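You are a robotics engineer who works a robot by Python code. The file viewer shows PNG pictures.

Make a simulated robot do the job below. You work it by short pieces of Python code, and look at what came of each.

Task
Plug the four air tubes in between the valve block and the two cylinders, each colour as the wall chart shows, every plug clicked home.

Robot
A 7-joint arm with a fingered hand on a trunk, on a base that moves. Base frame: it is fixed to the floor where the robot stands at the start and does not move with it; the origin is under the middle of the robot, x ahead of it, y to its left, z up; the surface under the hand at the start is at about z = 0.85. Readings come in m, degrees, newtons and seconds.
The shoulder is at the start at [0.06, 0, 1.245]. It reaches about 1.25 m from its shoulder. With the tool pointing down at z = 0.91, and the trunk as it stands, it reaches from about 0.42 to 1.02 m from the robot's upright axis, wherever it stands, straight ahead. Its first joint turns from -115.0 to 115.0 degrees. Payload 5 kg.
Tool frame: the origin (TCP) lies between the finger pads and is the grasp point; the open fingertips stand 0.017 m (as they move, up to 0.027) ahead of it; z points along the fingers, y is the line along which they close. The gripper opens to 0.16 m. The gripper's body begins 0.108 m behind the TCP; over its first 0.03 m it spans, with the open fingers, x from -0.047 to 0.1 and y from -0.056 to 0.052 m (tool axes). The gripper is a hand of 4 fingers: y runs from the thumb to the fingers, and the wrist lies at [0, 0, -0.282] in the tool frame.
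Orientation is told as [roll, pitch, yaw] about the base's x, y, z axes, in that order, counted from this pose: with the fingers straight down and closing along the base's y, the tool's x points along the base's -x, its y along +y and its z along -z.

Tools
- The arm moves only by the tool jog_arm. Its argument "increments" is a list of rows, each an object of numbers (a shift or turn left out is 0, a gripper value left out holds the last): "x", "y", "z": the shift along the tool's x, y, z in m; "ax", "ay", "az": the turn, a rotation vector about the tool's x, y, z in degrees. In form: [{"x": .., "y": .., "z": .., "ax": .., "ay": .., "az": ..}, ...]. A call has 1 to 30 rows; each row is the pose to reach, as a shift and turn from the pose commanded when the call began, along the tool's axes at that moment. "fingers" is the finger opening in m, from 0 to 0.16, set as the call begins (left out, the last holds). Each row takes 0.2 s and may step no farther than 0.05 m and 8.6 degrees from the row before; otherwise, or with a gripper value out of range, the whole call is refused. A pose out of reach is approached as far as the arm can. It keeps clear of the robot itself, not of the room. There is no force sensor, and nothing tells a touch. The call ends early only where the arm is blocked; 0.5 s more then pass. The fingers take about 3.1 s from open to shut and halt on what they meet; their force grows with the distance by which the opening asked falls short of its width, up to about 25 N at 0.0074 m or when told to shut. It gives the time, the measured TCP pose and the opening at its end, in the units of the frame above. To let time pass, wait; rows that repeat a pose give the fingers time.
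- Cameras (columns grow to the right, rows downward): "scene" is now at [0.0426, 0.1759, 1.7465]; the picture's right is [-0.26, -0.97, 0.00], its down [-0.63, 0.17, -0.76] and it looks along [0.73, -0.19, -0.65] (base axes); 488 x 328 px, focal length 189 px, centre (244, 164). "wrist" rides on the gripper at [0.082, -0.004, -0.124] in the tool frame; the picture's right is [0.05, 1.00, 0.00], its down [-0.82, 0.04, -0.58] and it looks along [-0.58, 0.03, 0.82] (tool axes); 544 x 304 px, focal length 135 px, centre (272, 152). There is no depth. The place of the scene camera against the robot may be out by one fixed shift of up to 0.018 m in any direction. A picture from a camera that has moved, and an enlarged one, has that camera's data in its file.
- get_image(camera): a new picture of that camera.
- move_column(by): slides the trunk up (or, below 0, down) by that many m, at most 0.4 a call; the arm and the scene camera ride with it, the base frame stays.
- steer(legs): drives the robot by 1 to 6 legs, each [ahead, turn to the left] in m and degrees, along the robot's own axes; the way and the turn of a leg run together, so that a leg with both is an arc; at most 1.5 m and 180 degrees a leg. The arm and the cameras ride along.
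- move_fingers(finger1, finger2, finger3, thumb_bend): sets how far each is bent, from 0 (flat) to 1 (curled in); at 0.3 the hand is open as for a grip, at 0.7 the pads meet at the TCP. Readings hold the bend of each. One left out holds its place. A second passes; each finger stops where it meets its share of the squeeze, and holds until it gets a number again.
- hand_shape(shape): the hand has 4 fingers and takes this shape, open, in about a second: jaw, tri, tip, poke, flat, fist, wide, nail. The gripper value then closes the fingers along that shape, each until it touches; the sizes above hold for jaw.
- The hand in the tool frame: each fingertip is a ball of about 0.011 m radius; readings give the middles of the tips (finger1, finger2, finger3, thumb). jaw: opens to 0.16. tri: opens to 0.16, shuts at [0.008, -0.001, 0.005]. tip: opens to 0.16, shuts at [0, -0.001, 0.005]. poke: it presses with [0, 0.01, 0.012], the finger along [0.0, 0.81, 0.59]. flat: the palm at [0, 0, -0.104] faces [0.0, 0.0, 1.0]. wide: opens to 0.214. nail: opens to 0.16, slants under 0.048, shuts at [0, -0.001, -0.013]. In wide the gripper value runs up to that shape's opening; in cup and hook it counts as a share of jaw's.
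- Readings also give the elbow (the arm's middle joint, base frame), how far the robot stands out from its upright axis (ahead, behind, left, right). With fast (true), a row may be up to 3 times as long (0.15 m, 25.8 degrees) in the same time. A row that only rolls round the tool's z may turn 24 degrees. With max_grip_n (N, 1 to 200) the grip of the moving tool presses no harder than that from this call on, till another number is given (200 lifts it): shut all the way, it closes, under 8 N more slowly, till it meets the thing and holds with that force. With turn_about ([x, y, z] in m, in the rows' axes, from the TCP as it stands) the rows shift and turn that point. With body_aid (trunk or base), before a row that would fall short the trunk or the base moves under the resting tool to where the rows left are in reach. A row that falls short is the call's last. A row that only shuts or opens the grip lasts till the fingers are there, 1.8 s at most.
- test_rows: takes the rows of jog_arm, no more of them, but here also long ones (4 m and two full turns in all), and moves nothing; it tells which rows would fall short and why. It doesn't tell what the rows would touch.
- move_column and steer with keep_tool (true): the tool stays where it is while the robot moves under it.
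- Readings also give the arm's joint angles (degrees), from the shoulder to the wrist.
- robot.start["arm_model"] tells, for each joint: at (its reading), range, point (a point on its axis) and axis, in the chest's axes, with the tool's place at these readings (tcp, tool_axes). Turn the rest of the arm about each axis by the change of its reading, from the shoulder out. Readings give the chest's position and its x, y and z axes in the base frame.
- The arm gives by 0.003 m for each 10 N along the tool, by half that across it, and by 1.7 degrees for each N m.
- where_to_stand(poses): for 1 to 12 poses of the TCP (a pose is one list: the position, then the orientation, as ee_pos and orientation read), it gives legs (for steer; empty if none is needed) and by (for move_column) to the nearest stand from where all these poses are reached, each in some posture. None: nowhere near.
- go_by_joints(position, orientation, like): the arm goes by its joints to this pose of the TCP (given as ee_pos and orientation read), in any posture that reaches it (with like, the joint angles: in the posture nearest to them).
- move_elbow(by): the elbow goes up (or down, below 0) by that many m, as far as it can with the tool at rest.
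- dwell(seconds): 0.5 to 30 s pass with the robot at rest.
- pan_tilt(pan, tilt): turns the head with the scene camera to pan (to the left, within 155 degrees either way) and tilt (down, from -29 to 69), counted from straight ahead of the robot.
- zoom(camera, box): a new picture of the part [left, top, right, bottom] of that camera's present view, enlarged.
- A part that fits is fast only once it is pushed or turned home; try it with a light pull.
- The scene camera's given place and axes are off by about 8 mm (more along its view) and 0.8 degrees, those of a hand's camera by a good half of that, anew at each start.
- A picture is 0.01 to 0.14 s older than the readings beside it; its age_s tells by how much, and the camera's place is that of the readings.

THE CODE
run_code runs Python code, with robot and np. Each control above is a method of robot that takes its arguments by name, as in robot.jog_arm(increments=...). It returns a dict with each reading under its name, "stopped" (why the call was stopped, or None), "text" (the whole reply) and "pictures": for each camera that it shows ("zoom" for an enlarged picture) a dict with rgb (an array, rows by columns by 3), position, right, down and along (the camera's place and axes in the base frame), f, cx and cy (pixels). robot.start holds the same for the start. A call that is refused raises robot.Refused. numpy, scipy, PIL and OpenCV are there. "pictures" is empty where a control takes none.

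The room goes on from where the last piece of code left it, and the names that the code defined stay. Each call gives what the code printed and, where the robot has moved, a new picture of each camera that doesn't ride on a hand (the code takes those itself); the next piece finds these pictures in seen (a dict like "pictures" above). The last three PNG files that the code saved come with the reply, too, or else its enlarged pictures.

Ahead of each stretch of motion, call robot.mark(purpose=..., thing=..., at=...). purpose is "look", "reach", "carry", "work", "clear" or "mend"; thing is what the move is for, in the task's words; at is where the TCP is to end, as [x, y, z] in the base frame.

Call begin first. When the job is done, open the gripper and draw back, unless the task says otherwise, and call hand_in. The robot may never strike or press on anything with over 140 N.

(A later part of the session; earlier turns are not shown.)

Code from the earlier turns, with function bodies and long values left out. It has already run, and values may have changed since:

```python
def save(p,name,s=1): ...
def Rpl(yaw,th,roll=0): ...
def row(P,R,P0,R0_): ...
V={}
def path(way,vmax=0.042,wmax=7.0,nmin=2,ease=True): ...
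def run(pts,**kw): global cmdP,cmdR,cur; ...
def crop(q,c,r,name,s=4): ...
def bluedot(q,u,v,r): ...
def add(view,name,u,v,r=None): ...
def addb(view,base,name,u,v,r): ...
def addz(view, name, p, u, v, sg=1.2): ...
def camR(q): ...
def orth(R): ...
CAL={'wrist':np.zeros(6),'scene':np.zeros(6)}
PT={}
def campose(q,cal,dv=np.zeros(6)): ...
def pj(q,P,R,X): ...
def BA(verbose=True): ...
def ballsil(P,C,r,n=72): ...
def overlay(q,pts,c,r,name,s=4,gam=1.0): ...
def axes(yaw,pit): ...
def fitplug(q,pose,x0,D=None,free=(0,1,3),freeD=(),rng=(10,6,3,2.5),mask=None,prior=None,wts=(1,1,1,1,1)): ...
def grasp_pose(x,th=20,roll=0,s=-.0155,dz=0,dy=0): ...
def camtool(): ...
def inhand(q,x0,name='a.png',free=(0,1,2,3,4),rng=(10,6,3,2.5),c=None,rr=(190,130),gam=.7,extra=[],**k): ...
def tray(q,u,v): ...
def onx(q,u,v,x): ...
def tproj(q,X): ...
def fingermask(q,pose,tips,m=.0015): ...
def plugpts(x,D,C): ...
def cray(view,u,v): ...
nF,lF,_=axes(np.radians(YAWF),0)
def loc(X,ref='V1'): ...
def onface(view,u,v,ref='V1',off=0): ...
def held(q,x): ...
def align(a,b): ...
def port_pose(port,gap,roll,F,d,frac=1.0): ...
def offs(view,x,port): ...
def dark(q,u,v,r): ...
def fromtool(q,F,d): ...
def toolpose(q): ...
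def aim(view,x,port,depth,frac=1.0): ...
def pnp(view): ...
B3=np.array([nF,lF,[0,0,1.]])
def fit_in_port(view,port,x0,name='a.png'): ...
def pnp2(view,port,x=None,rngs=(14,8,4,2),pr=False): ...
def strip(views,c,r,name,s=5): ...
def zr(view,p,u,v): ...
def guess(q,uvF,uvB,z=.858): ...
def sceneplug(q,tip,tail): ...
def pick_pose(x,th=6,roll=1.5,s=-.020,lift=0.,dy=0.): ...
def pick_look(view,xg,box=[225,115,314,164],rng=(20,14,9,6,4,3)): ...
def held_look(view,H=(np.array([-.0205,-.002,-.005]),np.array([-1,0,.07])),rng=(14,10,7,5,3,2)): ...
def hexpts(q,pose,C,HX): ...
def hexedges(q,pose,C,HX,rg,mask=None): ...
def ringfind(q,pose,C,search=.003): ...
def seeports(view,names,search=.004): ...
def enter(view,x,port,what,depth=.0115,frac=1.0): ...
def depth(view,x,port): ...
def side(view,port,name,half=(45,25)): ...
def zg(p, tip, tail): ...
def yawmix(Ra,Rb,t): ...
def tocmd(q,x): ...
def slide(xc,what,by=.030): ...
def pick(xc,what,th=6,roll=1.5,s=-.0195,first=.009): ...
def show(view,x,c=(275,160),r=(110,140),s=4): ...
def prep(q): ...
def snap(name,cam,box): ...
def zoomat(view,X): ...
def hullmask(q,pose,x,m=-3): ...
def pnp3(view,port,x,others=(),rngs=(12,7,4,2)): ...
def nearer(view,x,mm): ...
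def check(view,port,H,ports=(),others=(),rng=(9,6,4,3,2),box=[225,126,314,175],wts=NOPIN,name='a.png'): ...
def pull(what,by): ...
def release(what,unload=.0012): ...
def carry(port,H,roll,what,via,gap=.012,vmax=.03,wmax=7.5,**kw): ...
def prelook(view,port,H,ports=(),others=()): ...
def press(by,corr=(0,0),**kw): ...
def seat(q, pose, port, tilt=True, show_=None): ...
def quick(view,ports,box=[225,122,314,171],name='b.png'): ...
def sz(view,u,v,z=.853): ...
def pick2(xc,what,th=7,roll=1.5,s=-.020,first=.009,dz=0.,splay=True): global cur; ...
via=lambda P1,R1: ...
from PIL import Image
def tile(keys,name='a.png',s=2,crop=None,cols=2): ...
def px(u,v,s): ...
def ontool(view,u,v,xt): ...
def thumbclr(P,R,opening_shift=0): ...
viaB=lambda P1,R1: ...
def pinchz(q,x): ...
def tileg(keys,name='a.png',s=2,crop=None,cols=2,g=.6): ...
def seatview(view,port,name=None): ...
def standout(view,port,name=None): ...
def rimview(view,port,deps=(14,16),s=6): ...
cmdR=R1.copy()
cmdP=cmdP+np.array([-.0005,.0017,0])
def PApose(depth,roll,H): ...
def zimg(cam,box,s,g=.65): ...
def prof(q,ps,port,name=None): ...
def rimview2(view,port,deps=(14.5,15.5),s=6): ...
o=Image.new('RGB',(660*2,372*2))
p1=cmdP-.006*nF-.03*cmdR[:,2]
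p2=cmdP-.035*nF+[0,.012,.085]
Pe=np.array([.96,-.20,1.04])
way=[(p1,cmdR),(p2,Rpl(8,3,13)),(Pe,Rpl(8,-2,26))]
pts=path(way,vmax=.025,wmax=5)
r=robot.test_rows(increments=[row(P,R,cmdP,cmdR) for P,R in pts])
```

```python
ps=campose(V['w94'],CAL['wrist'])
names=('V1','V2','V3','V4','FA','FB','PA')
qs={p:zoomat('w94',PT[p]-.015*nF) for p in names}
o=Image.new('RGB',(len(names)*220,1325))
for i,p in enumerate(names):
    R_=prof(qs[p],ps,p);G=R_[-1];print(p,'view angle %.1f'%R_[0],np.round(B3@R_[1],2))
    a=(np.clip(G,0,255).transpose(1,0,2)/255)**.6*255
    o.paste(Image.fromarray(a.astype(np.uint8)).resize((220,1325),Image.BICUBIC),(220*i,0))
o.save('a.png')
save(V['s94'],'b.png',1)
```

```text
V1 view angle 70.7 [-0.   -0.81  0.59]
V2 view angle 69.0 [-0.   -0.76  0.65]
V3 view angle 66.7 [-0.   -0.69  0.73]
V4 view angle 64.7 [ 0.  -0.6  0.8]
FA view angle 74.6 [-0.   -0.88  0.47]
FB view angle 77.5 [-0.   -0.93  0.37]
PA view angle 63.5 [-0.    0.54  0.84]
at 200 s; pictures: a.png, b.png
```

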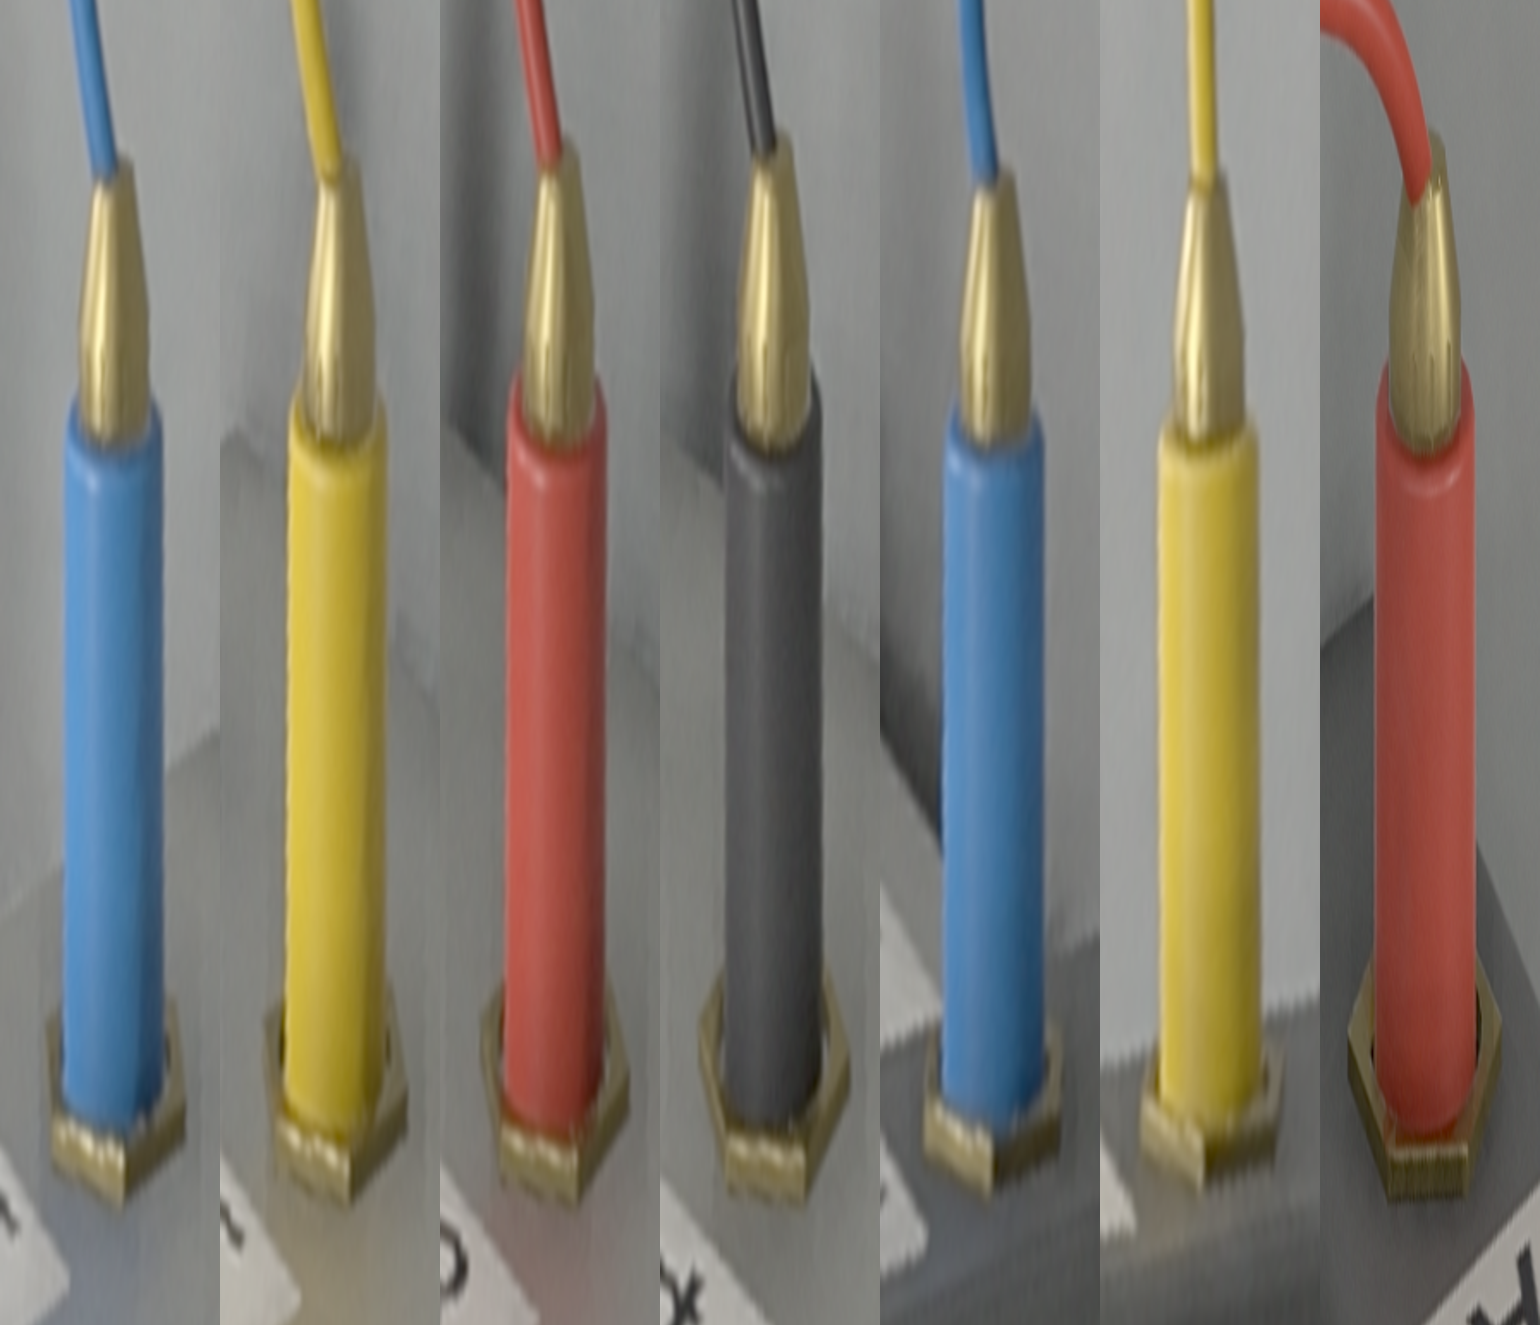

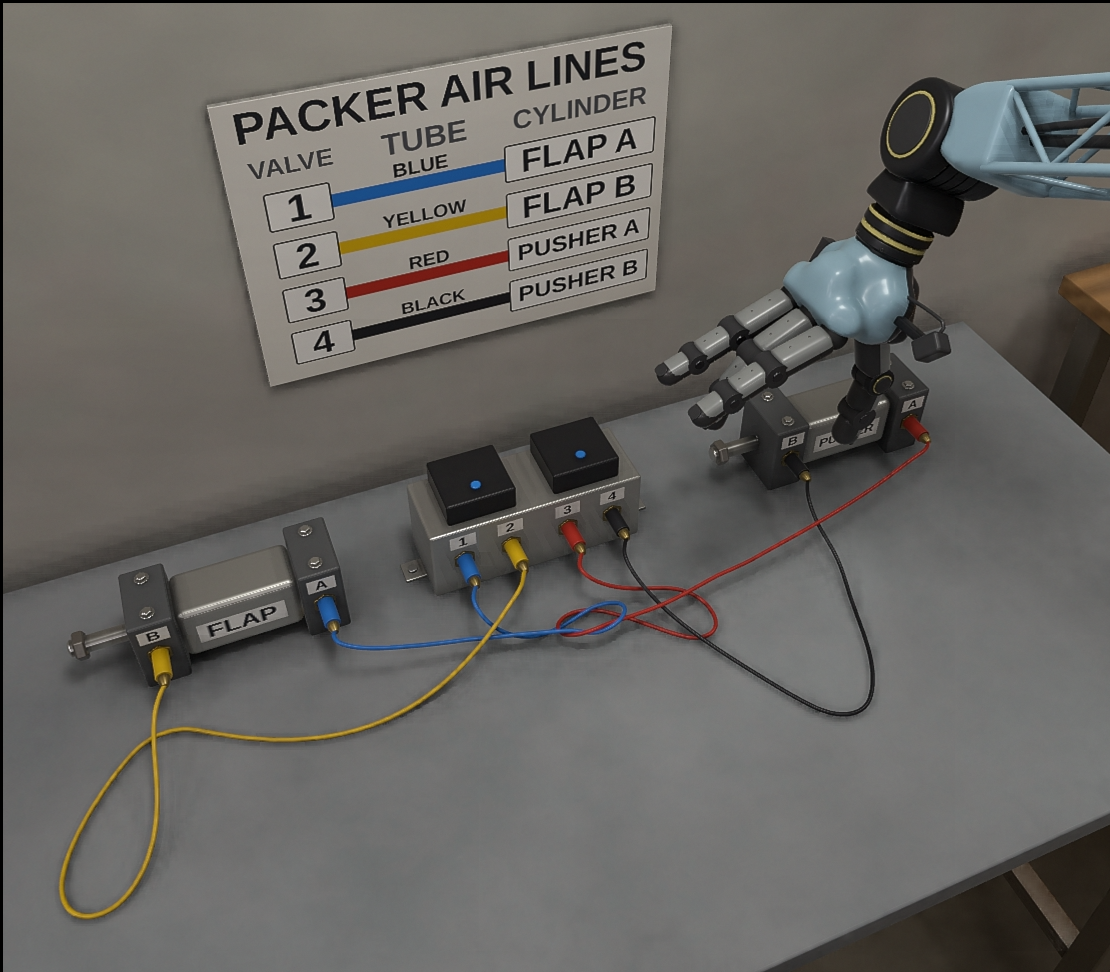

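Request:
hand_in()

```text
Handed in.
```

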